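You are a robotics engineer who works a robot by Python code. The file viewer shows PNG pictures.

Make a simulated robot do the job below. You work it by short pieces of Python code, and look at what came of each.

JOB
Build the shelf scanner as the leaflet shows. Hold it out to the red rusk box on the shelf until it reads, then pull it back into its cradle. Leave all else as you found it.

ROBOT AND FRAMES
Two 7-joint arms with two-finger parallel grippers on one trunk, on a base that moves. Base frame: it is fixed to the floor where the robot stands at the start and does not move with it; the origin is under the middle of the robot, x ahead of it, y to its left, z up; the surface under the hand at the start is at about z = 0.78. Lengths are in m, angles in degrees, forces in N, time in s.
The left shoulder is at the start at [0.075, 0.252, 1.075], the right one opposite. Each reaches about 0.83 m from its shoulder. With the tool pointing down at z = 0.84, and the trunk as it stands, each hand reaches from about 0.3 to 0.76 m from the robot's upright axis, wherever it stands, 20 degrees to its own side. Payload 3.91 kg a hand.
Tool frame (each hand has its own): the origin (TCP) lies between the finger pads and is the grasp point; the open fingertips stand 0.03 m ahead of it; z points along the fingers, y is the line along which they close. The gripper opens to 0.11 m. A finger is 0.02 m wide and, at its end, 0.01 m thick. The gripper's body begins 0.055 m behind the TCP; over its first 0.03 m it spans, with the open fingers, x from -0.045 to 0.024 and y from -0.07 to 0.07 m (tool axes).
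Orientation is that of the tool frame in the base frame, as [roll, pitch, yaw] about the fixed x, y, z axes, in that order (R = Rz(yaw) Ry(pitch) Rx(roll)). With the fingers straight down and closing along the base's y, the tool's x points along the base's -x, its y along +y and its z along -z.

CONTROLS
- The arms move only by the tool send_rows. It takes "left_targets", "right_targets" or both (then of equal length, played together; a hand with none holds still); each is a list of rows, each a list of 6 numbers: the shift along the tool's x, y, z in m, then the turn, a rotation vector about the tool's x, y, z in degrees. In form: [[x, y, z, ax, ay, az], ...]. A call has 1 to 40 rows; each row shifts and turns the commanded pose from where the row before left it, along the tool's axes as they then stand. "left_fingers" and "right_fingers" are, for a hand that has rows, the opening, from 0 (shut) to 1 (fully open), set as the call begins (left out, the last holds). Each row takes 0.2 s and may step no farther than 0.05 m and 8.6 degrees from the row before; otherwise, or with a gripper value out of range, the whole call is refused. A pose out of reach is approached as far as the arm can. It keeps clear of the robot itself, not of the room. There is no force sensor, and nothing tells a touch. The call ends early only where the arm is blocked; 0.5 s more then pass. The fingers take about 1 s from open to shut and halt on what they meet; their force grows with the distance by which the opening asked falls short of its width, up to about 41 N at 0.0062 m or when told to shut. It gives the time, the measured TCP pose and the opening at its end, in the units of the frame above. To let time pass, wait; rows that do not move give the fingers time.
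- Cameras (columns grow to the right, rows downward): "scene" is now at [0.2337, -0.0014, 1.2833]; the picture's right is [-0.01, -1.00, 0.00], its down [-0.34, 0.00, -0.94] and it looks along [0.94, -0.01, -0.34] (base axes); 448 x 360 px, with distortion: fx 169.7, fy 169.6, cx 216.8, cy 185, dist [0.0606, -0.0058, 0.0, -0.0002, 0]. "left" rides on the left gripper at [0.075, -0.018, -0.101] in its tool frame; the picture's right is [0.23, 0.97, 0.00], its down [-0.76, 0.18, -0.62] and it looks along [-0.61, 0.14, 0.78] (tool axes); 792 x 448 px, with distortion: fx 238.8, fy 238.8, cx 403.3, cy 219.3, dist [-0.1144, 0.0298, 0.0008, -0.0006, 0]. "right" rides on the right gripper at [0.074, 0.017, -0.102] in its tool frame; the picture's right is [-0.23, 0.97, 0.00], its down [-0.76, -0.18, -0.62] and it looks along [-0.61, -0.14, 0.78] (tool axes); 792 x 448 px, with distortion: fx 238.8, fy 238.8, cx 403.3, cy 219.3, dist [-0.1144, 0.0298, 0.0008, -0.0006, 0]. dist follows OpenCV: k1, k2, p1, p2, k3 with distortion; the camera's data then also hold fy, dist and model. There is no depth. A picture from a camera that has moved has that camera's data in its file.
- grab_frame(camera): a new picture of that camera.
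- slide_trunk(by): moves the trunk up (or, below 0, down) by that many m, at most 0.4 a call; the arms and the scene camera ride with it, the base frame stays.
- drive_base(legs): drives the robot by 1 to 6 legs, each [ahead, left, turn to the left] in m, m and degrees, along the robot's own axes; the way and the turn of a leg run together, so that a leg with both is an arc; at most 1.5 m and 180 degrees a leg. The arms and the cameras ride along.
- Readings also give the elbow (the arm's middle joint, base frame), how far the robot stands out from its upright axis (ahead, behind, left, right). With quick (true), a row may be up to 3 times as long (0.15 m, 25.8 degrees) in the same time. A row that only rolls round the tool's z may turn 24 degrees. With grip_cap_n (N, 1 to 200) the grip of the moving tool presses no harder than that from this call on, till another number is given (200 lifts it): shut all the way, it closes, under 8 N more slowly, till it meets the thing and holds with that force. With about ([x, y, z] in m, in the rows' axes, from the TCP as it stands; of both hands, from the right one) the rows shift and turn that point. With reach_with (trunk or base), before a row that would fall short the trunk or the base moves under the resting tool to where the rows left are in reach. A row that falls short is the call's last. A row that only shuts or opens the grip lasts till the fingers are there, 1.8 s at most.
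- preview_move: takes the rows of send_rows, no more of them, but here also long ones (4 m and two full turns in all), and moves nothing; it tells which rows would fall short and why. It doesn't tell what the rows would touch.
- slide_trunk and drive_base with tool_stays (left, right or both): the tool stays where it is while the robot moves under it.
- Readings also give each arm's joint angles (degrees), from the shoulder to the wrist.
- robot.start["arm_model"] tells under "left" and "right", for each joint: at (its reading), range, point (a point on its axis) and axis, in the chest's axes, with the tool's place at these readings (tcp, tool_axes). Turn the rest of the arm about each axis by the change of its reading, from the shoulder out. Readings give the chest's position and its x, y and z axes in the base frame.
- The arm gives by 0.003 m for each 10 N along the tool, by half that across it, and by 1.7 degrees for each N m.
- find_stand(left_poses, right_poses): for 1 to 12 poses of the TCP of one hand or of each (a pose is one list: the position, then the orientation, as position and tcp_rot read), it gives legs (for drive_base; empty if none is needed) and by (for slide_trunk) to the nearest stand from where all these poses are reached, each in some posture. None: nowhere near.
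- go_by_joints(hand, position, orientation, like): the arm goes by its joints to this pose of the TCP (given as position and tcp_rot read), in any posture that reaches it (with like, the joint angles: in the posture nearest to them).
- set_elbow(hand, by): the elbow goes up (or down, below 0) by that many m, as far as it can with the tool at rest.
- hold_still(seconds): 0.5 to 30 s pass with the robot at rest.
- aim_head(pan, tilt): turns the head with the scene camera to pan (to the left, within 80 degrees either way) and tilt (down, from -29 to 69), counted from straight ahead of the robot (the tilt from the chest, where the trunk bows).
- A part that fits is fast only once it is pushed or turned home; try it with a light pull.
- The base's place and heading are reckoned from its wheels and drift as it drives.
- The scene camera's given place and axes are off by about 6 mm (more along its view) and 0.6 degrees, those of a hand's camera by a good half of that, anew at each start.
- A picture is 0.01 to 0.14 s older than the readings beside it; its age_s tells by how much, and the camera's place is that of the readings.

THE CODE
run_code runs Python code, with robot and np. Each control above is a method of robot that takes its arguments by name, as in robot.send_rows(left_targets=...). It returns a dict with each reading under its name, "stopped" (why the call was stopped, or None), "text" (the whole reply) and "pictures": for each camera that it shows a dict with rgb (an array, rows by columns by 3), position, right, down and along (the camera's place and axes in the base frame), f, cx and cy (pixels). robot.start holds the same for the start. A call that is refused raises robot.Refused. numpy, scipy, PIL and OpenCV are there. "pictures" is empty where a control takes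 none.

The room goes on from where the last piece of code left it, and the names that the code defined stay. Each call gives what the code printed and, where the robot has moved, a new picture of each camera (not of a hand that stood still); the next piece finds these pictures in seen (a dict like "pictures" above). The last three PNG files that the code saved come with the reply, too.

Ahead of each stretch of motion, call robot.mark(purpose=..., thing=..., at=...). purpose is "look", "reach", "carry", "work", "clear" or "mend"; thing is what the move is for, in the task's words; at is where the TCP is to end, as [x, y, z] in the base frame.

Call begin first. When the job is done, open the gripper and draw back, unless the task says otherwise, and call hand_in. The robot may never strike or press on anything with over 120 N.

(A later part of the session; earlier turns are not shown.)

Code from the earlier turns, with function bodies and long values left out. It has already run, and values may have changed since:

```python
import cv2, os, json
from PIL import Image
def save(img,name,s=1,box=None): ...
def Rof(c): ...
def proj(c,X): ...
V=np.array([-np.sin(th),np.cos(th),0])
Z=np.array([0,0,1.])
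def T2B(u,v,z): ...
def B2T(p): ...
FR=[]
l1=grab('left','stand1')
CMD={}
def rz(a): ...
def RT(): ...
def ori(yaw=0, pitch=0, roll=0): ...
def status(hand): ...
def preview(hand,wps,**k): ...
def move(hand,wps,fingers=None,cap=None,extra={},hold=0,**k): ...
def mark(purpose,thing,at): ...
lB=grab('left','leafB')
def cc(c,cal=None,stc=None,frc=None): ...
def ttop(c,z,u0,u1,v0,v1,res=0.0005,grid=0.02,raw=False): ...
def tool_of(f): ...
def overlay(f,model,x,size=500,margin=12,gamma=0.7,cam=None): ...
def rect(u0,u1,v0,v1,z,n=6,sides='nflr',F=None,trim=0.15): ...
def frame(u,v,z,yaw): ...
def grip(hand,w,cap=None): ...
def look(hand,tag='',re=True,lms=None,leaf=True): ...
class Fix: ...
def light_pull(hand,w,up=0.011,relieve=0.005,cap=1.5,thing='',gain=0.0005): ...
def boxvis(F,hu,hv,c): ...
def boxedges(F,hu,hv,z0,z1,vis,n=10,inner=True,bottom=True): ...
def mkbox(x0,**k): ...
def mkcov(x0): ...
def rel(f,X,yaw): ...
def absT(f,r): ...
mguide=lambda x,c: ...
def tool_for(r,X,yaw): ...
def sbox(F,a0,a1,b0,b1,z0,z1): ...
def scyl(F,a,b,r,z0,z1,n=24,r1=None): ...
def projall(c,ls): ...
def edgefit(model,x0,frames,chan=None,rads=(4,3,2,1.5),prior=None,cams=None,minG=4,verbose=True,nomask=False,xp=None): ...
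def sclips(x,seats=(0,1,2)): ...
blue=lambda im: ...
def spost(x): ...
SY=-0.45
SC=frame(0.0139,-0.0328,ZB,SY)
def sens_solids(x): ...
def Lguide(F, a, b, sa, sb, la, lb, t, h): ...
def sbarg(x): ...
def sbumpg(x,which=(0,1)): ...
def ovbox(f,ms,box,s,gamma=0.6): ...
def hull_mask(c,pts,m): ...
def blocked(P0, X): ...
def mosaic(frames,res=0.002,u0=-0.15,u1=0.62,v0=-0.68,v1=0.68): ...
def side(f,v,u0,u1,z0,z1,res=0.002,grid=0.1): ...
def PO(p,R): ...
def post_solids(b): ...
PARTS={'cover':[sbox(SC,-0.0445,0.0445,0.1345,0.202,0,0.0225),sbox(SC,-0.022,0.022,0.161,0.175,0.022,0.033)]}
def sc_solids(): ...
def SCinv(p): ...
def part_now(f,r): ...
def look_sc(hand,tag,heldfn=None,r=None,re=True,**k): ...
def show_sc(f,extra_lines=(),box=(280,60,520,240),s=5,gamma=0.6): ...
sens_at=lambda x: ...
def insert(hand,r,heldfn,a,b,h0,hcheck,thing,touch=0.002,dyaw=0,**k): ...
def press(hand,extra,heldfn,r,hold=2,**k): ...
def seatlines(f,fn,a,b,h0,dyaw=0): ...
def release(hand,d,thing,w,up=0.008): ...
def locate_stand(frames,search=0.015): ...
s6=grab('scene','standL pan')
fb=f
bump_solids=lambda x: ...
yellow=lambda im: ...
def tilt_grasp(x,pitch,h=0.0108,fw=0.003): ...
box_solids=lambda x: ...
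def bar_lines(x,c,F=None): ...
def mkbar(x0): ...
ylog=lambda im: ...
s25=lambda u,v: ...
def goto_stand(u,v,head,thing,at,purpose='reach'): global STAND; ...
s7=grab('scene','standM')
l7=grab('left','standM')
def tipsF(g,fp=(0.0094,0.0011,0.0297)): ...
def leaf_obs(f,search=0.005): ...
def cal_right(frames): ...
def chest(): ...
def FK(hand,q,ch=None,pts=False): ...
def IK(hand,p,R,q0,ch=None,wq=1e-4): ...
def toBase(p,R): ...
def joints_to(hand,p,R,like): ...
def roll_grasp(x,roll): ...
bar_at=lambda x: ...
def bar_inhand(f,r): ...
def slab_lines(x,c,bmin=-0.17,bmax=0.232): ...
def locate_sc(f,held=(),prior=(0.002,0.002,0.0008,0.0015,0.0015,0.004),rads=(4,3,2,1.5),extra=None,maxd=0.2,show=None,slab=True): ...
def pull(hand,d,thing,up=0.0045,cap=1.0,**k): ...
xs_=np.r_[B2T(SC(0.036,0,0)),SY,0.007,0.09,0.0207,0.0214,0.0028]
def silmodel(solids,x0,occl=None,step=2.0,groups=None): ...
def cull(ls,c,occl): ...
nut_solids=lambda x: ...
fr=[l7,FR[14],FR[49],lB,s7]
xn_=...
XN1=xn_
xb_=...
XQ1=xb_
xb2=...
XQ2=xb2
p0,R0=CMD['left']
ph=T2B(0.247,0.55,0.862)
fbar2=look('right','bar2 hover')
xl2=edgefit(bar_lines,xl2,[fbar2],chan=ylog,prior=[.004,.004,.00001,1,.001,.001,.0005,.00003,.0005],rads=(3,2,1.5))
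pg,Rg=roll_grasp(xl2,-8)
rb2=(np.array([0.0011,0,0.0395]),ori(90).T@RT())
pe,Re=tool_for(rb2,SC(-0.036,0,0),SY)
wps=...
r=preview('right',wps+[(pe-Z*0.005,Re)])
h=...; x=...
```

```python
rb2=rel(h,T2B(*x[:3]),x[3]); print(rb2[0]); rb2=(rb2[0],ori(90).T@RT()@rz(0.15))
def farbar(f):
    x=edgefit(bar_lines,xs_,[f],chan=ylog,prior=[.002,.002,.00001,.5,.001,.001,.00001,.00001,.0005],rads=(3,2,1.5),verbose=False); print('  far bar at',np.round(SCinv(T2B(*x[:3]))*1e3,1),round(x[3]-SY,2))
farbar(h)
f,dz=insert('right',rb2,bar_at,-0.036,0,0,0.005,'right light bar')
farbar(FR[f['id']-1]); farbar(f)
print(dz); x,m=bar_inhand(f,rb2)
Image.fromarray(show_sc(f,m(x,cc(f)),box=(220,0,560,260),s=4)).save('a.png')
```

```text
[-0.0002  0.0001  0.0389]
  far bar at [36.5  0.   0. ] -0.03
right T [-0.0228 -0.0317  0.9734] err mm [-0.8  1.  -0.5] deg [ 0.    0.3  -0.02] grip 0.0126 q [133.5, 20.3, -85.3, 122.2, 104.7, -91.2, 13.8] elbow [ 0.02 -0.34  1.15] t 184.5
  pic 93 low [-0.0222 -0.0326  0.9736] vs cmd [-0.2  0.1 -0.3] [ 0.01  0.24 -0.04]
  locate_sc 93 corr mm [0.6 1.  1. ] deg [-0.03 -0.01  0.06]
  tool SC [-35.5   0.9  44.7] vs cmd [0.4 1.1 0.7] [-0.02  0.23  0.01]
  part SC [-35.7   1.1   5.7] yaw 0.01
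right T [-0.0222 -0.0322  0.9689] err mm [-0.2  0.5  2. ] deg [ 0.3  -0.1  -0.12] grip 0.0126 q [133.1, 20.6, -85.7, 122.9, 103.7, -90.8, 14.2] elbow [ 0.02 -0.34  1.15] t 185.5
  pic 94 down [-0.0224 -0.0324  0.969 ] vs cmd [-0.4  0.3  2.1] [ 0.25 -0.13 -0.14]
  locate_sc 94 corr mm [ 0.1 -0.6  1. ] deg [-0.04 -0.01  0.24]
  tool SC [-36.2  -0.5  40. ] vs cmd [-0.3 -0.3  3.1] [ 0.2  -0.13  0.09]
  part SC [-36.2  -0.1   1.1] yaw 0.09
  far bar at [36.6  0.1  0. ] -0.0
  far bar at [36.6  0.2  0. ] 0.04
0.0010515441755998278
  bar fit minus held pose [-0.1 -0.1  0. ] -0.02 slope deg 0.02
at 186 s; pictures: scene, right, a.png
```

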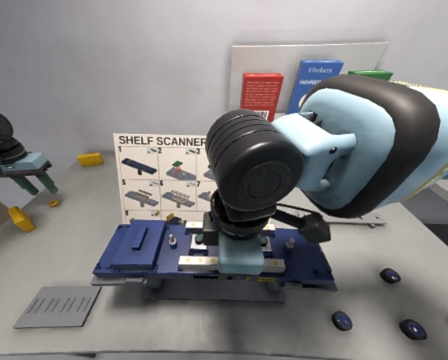

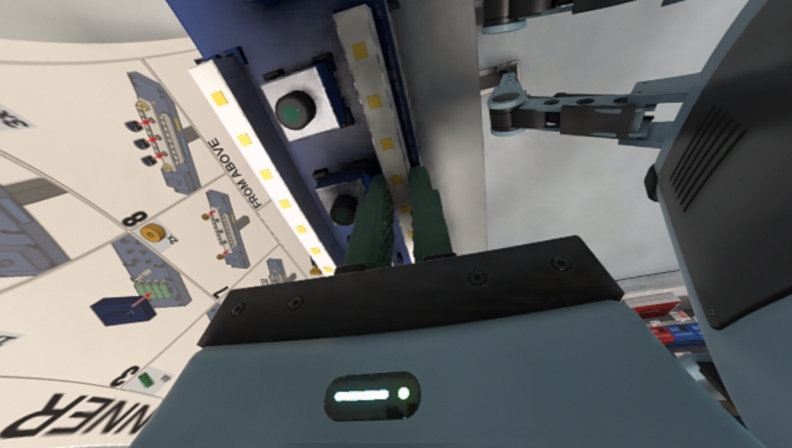

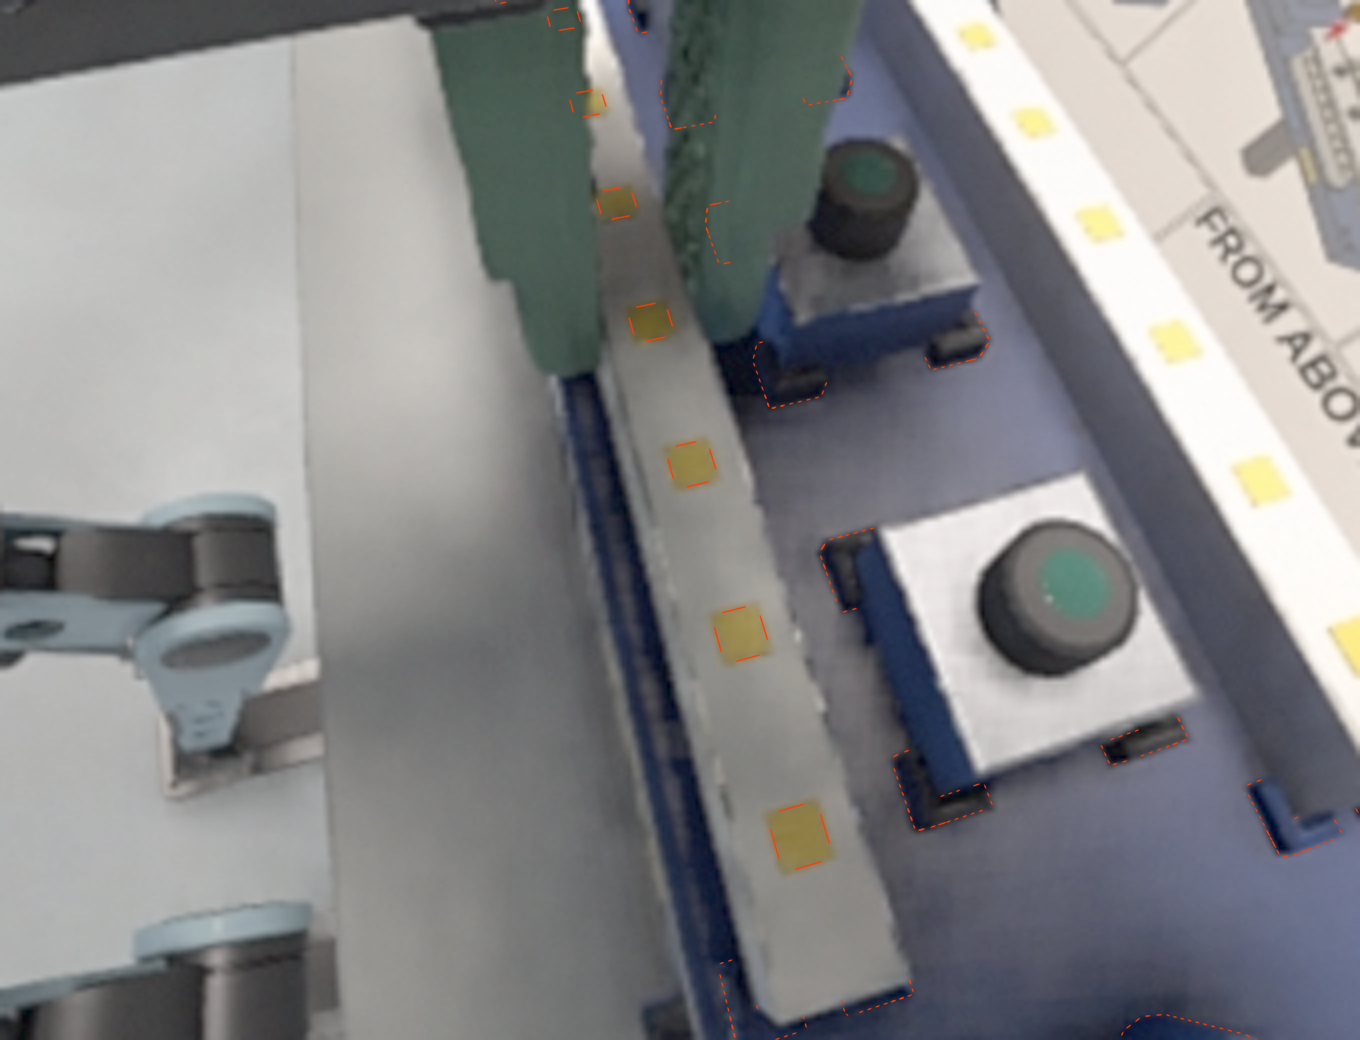

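```python
import inspect
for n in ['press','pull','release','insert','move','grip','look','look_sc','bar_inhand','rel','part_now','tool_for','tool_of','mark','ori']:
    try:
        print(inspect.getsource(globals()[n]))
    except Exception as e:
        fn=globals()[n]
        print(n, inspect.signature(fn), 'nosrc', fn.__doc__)
print(status())
print(rb2)
```

```text
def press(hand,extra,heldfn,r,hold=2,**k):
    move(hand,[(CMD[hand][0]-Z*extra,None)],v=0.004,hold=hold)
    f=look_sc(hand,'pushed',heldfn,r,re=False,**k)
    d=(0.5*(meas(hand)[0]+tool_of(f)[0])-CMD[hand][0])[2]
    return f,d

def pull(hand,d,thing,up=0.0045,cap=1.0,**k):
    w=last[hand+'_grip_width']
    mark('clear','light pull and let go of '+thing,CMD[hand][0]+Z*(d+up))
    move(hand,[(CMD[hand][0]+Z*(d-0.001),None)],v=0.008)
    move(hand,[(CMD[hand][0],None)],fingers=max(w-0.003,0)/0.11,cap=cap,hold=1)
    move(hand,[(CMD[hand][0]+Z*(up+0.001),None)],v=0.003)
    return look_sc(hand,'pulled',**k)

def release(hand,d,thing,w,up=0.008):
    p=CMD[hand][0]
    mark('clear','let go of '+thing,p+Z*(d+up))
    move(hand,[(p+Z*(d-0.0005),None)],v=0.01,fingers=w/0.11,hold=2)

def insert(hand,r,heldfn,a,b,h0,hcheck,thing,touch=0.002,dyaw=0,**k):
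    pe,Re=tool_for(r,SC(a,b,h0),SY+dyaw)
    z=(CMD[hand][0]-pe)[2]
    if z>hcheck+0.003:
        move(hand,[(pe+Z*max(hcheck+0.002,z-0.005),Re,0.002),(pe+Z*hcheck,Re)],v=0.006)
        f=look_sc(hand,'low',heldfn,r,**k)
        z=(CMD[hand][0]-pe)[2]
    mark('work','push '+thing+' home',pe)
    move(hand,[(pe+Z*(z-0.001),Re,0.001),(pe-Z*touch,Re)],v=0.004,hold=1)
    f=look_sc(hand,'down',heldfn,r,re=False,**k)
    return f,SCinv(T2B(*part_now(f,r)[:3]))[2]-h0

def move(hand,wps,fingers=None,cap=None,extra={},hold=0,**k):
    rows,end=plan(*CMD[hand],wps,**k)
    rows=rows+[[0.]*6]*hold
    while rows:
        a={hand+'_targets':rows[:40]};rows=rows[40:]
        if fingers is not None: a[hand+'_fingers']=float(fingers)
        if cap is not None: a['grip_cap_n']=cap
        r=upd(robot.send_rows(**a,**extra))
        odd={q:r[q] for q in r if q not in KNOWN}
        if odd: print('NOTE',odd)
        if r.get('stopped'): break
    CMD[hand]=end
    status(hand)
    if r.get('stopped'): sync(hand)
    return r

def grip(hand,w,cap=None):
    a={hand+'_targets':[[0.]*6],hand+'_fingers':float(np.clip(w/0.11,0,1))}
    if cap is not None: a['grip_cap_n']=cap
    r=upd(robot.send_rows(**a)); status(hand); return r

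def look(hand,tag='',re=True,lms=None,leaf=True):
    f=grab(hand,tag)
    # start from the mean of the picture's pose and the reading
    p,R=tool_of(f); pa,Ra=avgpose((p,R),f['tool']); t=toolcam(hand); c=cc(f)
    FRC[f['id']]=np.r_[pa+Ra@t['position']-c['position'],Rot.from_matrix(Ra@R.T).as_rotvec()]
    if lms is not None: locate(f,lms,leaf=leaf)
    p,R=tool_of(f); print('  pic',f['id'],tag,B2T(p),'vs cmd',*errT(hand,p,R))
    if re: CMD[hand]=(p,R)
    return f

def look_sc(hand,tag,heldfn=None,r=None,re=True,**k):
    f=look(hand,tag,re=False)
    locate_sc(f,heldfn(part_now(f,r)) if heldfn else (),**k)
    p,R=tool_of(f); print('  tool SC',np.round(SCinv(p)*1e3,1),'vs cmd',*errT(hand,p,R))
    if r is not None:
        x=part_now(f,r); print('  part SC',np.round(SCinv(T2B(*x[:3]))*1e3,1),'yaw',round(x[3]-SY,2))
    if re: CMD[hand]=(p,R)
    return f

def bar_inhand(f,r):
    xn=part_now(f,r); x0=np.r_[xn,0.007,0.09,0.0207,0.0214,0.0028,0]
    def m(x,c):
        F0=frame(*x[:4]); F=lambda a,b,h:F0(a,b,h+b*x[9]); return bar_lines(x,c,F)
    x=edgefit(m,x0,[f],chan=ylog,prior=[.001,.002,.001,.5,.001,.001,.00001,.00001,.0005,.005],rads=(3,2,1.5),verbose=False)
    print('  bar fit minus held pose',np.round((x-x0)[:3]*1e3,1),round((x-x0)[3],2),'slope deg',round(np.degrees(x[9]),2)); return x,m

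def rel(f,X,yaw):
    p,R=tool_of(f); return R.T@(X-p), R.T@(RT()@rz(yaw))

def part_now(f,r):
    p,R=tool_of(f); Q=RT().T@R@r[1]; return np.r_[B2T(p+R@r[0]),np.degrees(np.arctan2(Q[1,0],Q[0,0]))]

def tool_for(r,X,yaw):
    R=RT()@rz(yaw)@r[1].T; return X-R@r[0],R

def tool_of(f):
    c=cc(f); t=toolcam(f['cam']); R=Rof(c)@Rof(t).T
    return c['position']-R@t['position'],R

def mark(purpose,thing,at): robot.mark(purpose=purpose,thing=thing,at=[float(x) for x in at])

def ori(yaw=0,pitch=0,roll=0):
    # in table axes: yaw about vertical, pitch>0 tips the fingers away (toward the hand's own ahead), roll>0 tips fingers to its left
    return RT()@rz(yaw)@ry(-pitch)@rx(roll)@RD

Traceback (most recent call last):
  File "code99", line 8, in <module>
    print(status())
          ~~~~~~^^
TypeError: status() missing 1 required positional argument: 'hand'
at 186 s; pictures: none, as the robot has not moved
```

```python
mark('work','push right light bar home',CMD['right'][0]-Z*0.0055)
f1,d=press('right',0.0055,bar_at,rb2)
print('deflection',d)
f2=pull('right',d,'right light bar',heldfn=bar_at,r=rb2)
x,m=bar_inhand(f2,rb2)
print(np.round(SCinv(T2B(*x[:3]))*1e3,1))
```

```text
right T [-0.0223 -0.0322  0.9689] err mm [-0.3  0.5  7.5] deg [ 0.3  -0.3  -0.12] grip 0.0126 q [133.0, 20.7, -85.7, 123.0, 103.5, -90.8, 14.2] elbow [ 0.02 -0.34  1.15] t 186.4
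  pic 95 pushed [-0.0224 -0.0326  0.9698] vs cmd [-0.4  0.1  8.4] [ 0.3  -0.33 -0.15]
  locate_sc 95 corr mm [-0.  -0.4  0.2] deg [-0.03  0.01  0.22]
  tool SC [-36.3  -0.5  40. ] vs cmd [-0.4 -0.3  8.6] [ 0.27 -0.33  0.07]
  part SC [-36.1  -0.1   1.1] yaw 0.07
deflection 0.008036320032789868
right T [-0.0223 -0.0322  0.9689] err mm [-0.3  0.5  0.4] deg [ 0.3  -0.3  -0.12] grip 0.0126 q [133.0, 20.7, -85.6, 123.1, 103.6, -90.9, 14.3] elbow [ 0.02 -0.34  1.15] t 186.9
right T [-0.0223 -0.0325  0.9685] err mm [-0.3  0.3  0. ] deg [ 0.39 -0.5  -0.22] grip 0.0138 q [132.9, 20.8, -85.6, 123.3, 103.3, -90.8, 14.4] elbow [ 0.02 -0.34  1.15] t 187.8
right T [-0.0219 -0.0339  0.9714] err mm [ 0.1 -1.2 -2.6] deg [ 0.2  -0.2  -0.12] grip 0.0143 q [133.1, 20.7, -85.2, 123.0, 103.8, -91.1, 14.3] elbow [ 0.02 -0.34  1.15] t 188.7
  pic 96 pulled [-0.0221 -0.0339  0.9714] vs cmd [-0.1 -1.2 -2.5] [ 0.29 -0.2  -0.16]
  locate_sc 96 corr mm [-0.1  0.8  0.9] deg [-0.05 -0.01  0.09]
  tool SC [-36.1  -0.6  42.3] vs cmd [-0.1 -0.4 -1.7] [ 0.24 -0.21 -0.07]
  part SC [-36.   -0.2   3.4] yaw -0.07
  bar fit minus held pose [-0.1  0.2 -2.2] -0.02 slope deg -0.03
[-36.1  -0.1   1.1]
at 189 s; pictures: scene
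```

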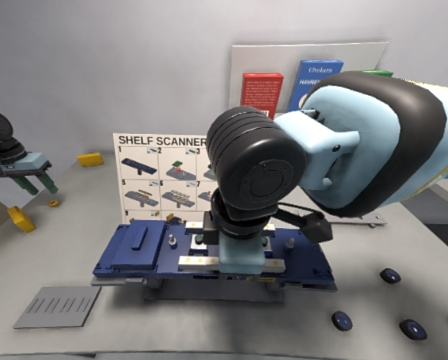

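```python
PARTS['bar2']=bar_at(np.r_[B2T(SC(-0.036,0,0)),SY])
for i in [74,75,76,82,91]:
    f=FR[i]; print(i,f['cam'],f.get('tag'),np.round(B2T(cc(f)['position']),3))
im1=ttop(FR[76],0.80,0.14,0.26,-0.55,-0.25,res=0.0003,grid=0.02)
save(im1,'p1.png')
save(FR[76]['rgb'],'p2.png',s=1.5)
save(FR[91]['rgb'],'p3.png',s=1.5)
```

```text
74 right sensor2 hover [ 0.153 -0.534  0.956]
75 right sensor2 gripped [ 0.152 -0.539  0.921]
76 right over plate [ 0.052 -0.491  1.125]
82 right bar2 hover [ 0.307 -0.439  0.955]
91 right bar2 gripped [ 0.311 -0.442  0.918]
at 189 s; pictures: p1.png, p2.png, p3.png
```

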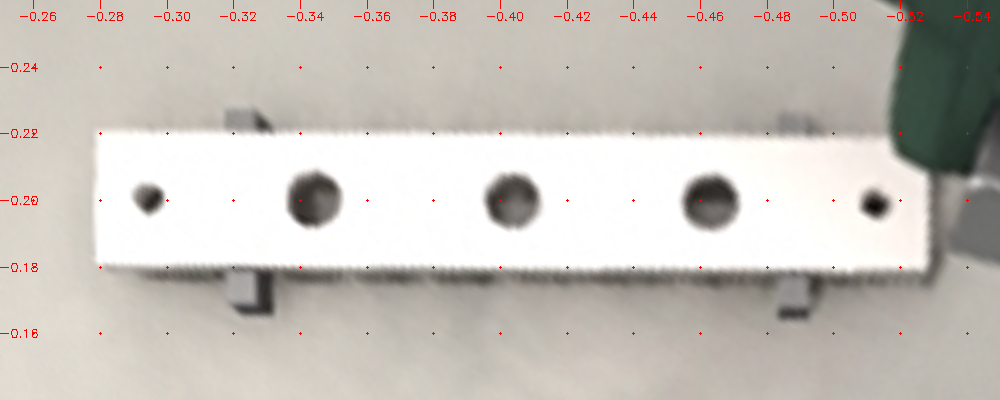

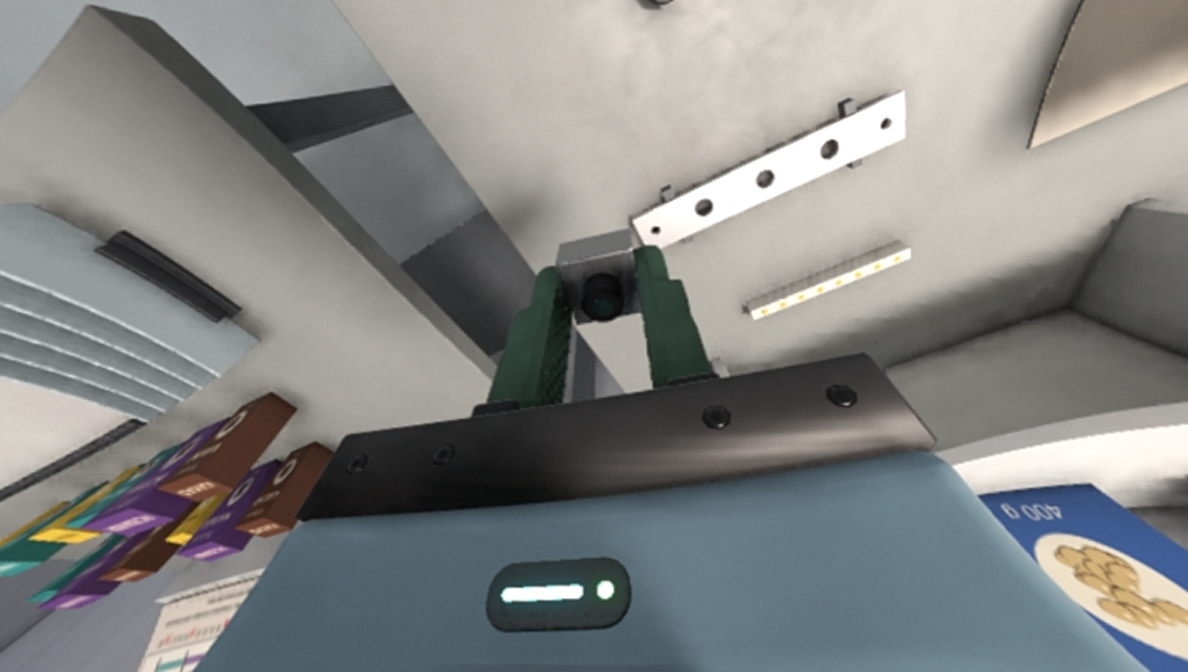

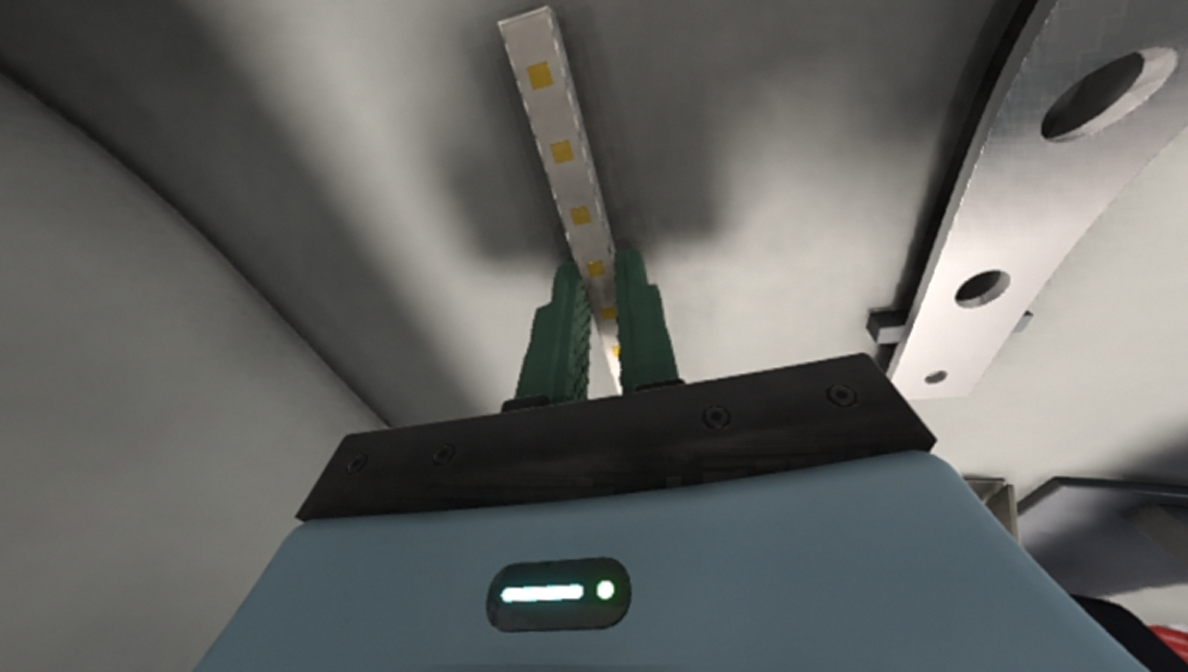

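```python
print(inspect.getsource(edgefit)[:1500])
def circ(F,a,b,r,h,n=16):
    ph=np.arange(n+1)*2*np.pi/n
    return np.array([F(a+r*np.cos(t),b+r*np.sin(t),h) for t in ph])
def plate_lines(x,c,F=None):
    # x: u,v,ztop,yaw,halfw,halfl,rbig,rsmall,pitch,postb
    F=F or frame(*x[:4]); o=rect(-x[4],x[4],-x[5],x[5],0,14,F=F,sides='nf',trim=0.03)+rect(-x[4],x[4],-x[5],x[5],0,6,F=F,sides='lr')
    for b in(-x[8],0,x[8]): o.append(circ(F,0,b,x[6],0))
    for b in(-x[9],x[9]): o.append(circ(F,0,b,x[7],0,10))
    return o
x0=np.array([0.200,-0.4035,0.799,-0.5,0.02,0.125,0.0085,0.0042,0.06,0.11])
xp_=edgefit(plate_lines,x0,[FR[76]],prior=[.003,.003,.003,1,.001,.002,.001,.001,.0001,.0002])
xpl=edgefit(plate_lines,xp_,[FR[76],FR[82],FR[91],FR[74]],prior=[.003,.003,.003,1,.001,.002,.001,.001,.0001,.0002])
save(np.hstack([overlay(FR[i],plate_lines,xpl,size=700) for i in(76,91)]),'p1.png')
save(np.hstack([overlay(FR[i],plate_lines,xpl,size=700) for i in(74,82)]),'p2.png')
```

```text
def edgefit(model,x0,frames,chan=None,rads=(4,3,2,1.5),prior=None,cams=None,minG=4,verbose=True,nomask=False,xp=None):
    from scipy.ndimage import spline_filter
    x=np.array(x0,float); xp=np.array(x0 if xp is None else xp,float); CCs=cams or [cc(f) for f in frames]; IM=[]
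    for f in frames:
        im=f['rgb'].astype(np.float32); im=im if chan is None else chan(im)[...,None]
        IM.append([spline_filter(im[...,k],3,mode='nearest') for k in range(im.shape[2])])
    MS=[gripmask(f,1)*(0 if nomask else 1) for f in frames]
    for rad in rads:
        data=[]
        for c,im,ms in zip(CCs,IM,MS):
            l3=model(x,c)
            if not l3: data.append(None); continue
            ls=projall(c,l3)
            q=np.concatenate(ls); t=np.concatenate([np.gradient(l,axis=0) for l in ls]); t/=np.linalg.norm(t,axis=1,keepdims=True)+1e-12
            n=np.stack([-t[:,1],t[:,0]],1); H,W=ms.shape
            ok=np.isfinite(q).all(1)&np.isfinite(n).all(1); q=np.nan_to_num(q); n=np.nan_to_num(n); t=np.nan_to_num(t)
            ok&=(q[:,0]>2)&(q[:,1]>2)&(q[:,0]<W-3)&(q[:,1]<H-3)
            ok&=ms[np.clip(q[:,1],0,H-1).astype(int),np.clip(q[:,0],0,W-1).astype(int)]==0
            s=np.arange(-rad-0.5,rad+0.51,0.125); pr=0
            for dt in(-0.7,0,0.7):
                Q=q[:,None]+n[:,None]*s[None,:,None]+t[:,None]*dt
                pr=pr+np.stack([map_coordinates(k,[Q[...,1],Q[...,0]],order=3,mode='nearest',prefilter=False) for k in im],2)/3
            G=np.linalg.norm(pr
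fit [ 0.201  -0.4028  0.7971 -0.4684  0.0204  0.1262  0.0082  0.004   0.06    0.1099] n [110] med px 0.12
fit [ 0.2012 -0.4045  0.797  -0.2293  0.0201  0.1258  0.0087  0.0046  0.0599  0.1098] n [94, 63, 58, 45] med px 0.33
at 189 s; pictures: p1.png, p2.png
```

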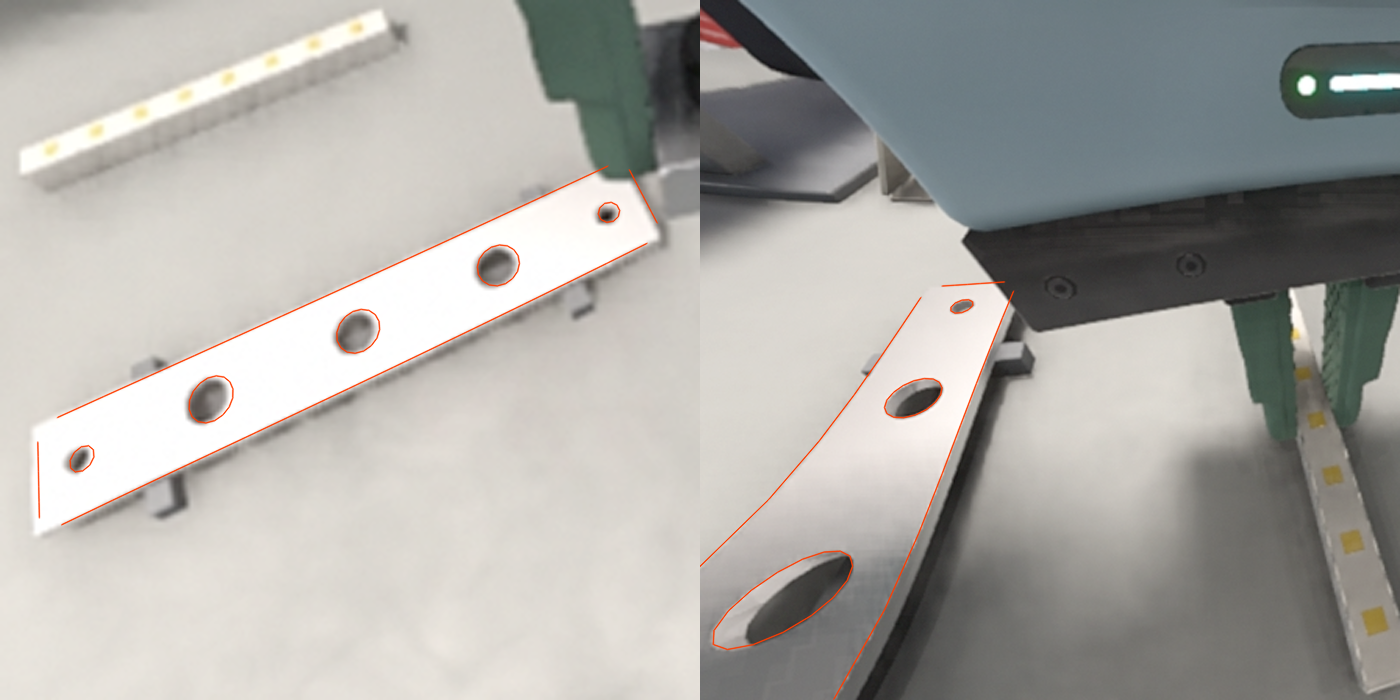

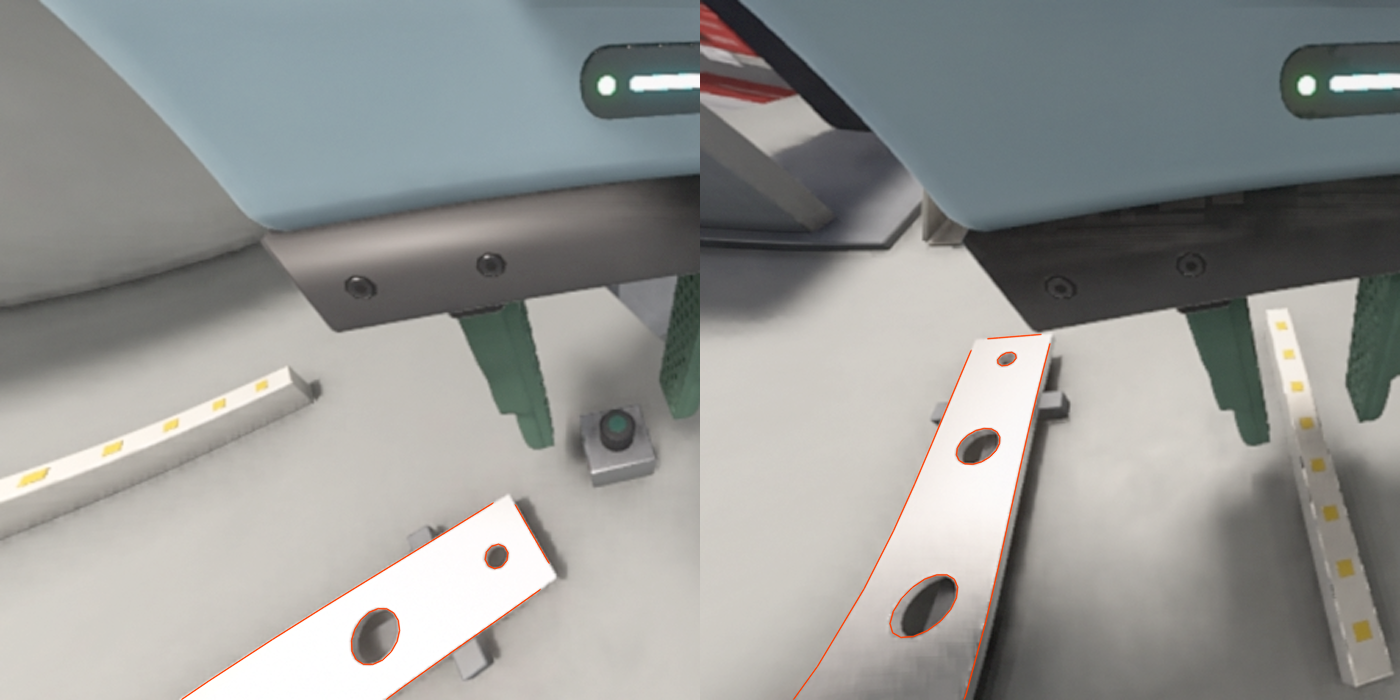

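```python
p=CMD['right'][0]; R=CMD['right'][1]
XP=T2B(xpl[0],xpl[1],0.797); RP=ori(90+xpl[3])
hov=XP+Z*(0.03+0.022)
w2=[(T2B(-0.015,-0.06,1.03),R,0.025),(T2B(0.06,-0.27,1.015),RP,0.08),(hov+Z*0.05,RP,0.04),(hov,RP)]
preview('right',[(p+Z*0.03,R,0.01)]+w2)
mark('clear','let go of right light bar',p+Z*0.03)
grip('right',0.0185,cap=20)
move('right',[(p+Z*0.028,R)],v=0.012,ease=False)
mark('reach','plate',XP+Z*0.025)
move('right',w2,fingers=0.058/0.11)
fp1=look('right','plate hover')
xp1=edgefit(plate_lines,xpl,[fp1],prior=[.003,.003,.002,1,.0005,.001,.0005,.0005,.00005,.0001])
save(ovbox(fp1,[(plate_lines,xp1)],(250,0,550,260),4),'p1.png')
```

```text
14 rows: every row is in reach
right T [-0.0224 -0.0344  0.9733] err mm [-0.2 -1.3  1. ] deg [ 0.06 -0.19 -0.05] grip 0.0192 q [133.3, 20.8, -85.0, 123.0, 104.1, -91.3, 14.3] elbow [ 0.02 -0.34  1.15] t 189.6
right T [-0.0219 -0.0333  1.0018] err mm [ 0.3 -0.2  1.5] deg [ 0.06 -0.19 -0.05] grip 0.0192 q [135.9, 20.7, -82.9, 121.4, 107.9, -92.8, 13.4] elbow [ 0.01 -0.34  1.17] t 190.7
right T [ 0.199  -0.4078  0.8493] err mm [-2.2 -3.3  0.3] deg [-0.4   0.    0.11] grip 0.0577 q [113.9, 57.1, -86.9, 82.6, 86.2, -86.7, -63.8] elbow [-0.09 -0.52  1.06] t 193.9
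  pic 97 plate hover [ 0.1997 -0.4082  0.8506] vs cmd [-1.6 -3.7  1.6] [-0.36 -0.09  0.08]
fit [ 0.2006 -0.4046  0.797  -0.3784  0.02    0.1258  0.0085  0.0046  0.0599  0.1098] n [71] med px 0.14
at 194 s; pictures: scene, right, p1.png
```

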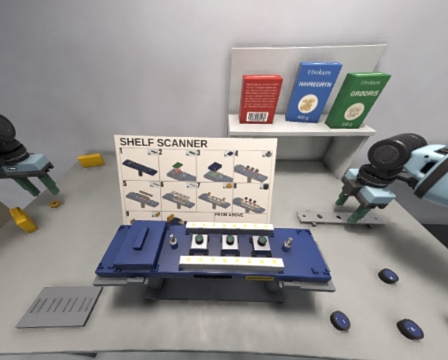

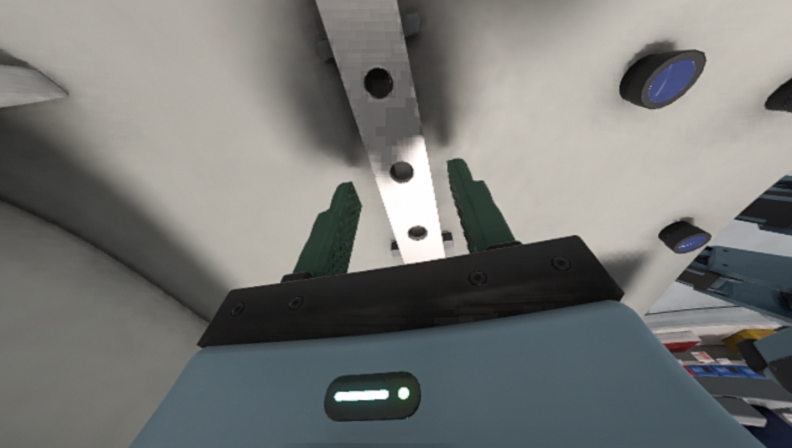

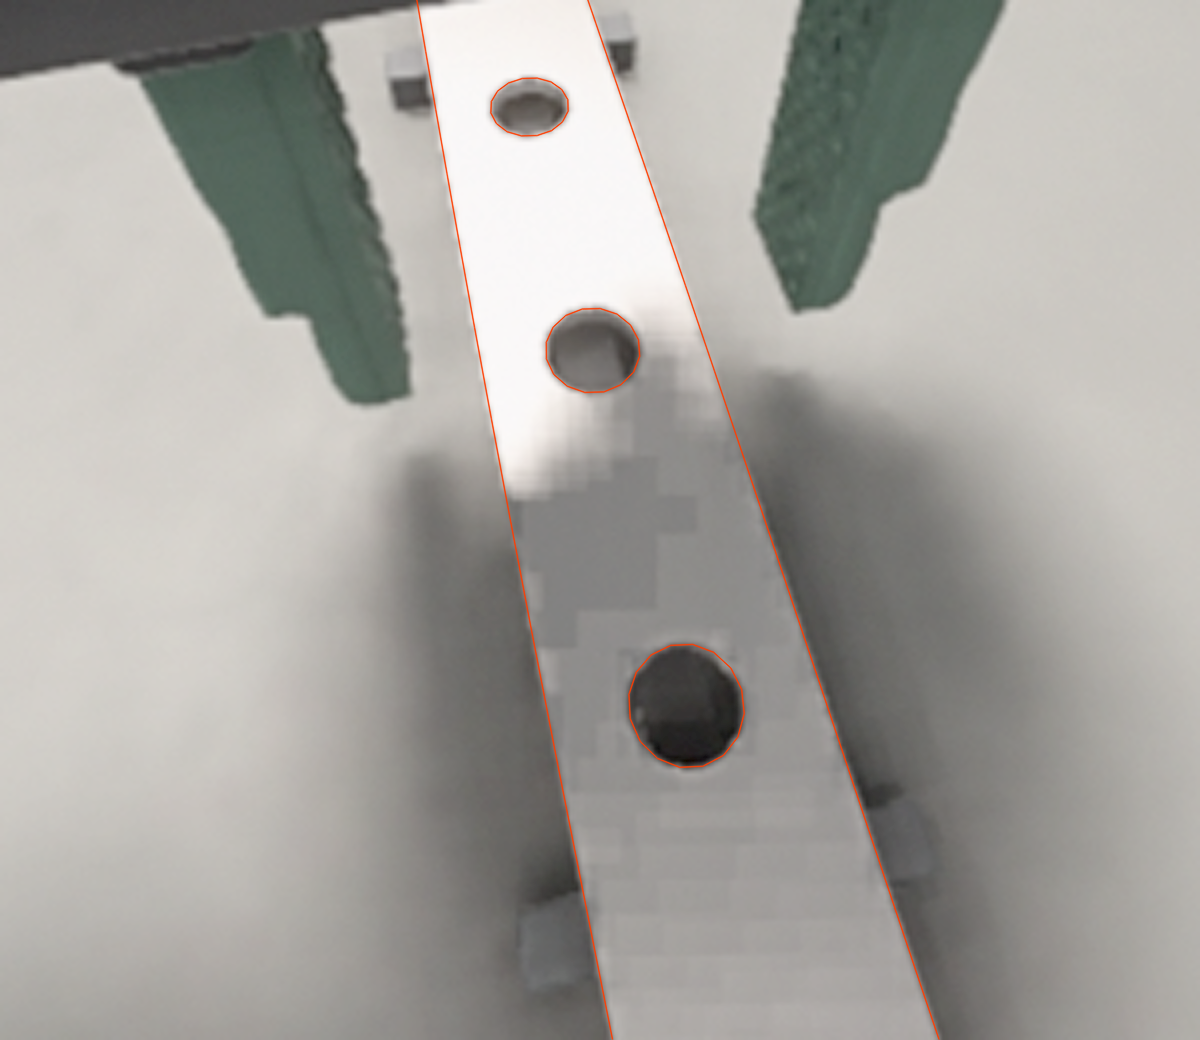

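```python
def plate_under(x,c):
    F=frame(*x[:4]); o=[]
    for t in (0.004,0.006):
        for b in(-x[8],0,x[8]): o.append(circ(F,0,b,x[6],-t,32))
        o+=rect(-x[4],x[4],-x[5],x[5],-t,14,F=F,sides='f',trim=0.03)
    return o
x91=edgefit(plate_lines,xp1,[FR[91]],prior=[.003,.003,.002,1,.0002,.0005,.0002,.0002,.00005,.0001])
save(ovbox(FR[91],[(plate_lines,x91),(plate_under,x91)],(590,10,792,220),5),'p1.png')
save(ovbox(FR[91],[],(590,10,792,220),5),'p2.png')
save(show_sc(FR[96],box=(260,0,560,260),s=4),'p3.png')
```

```text
fit [ 0.2011 -0.4045  0.7967 -0.4553  0.02    0.1259  0.0088  0.0045  0.0599  0.1098] n [59] med px 0.27
at 194 s; pictures: p1.png, p2.png, p3.png
```

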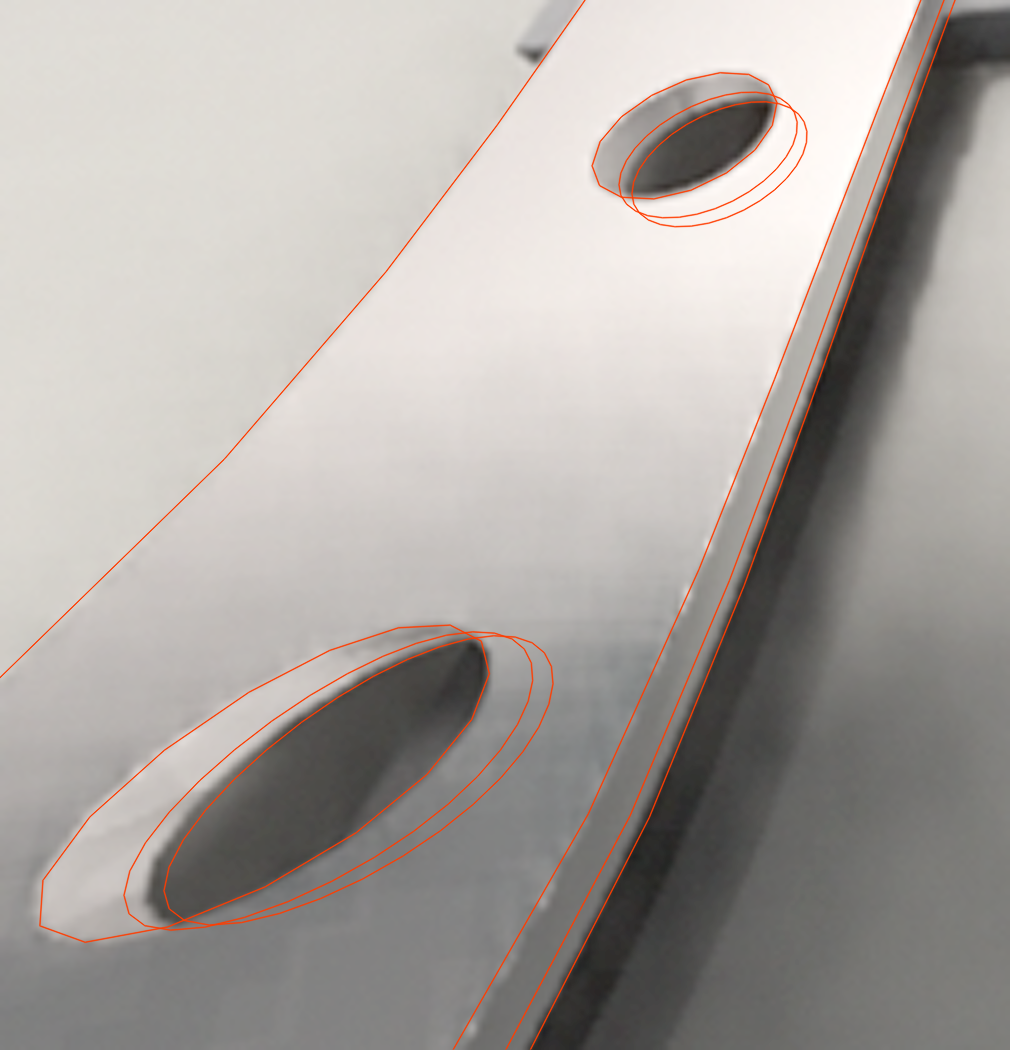

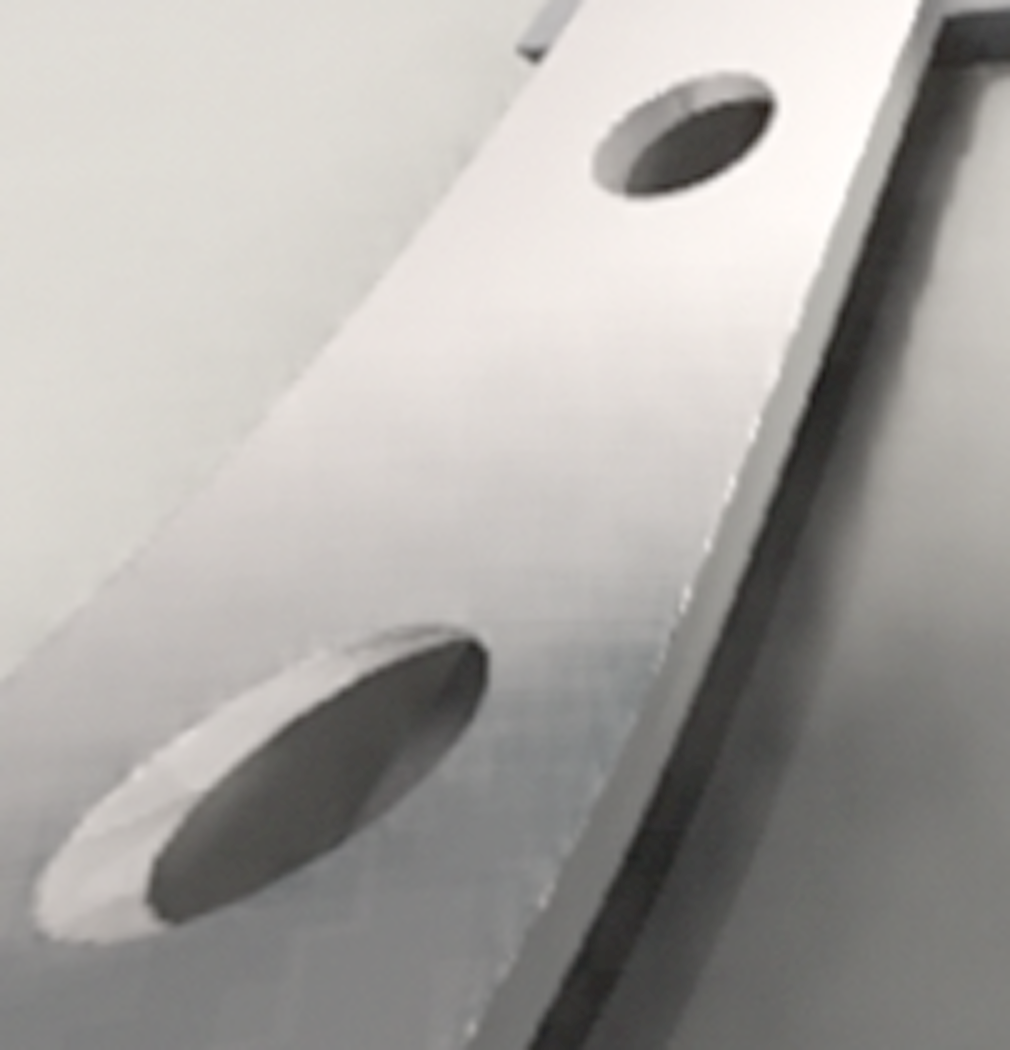

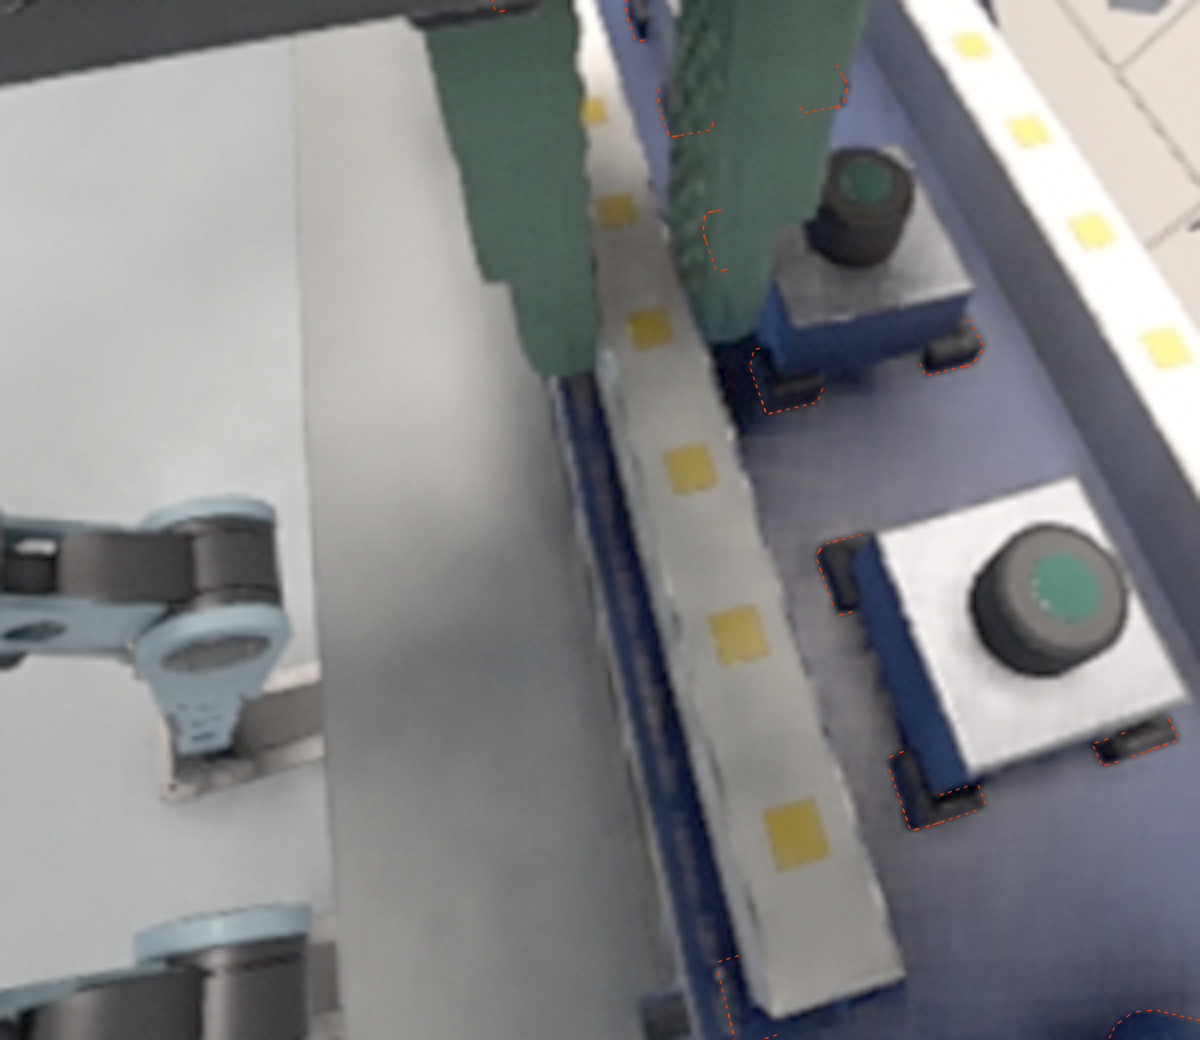

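```python
XP=T2B(xp1[0],xp1[1],0.7968); RP=ori(90+xp1[3])
pg=XP+Z*(0.03-0.0048)
move('right',[(pg+Z*0.012,RP,0.005),(pg,RP)],v=0.012,fingers=0.05/0.11)
fp2=look('right','plate low')
xp2=edgefit(plate_lines,xp1,[fp2],prior=[.003,.003,.002,1,.0002,.0005,.0002,.0002,.00005,.0001])
p,R=tool_of(fp2); print('plate top centre in tool',R.T@(T2B(*xp2[:3])-p))
save(ovbox(fp2,[(plate_lines,xp2)],(250,0,550,260),4),'p1.png')
```

```text
right T [ 0.1999 -0.4027  0.8221] err mm [-0.7  1.9  0.1] deg [ 0.3   0.1  -0.34] grip 0.0499 q [111.7, 56.5, -86.5, 82.3, 85.5, -84.7, -62.9] elbow [-0.09 -0.51  1.04] t 194.9
  pic 98 plate low [ 0.1998 -0.4023  0.8218] vs cmd [-0.8  2.2 -0.2] [ 0.21  0.04 -0.34]
fit [ 0.2005 -0.4041  0.7964 -0.3721  0.02    0.1258  0.0085  0.0046  0.0599  0.1098] n [57] med px 0.13
plate top centre in tool [ 0.0019 -0.0008  0.0254]
at 195 s; pictures: scene, right, p1.png
```

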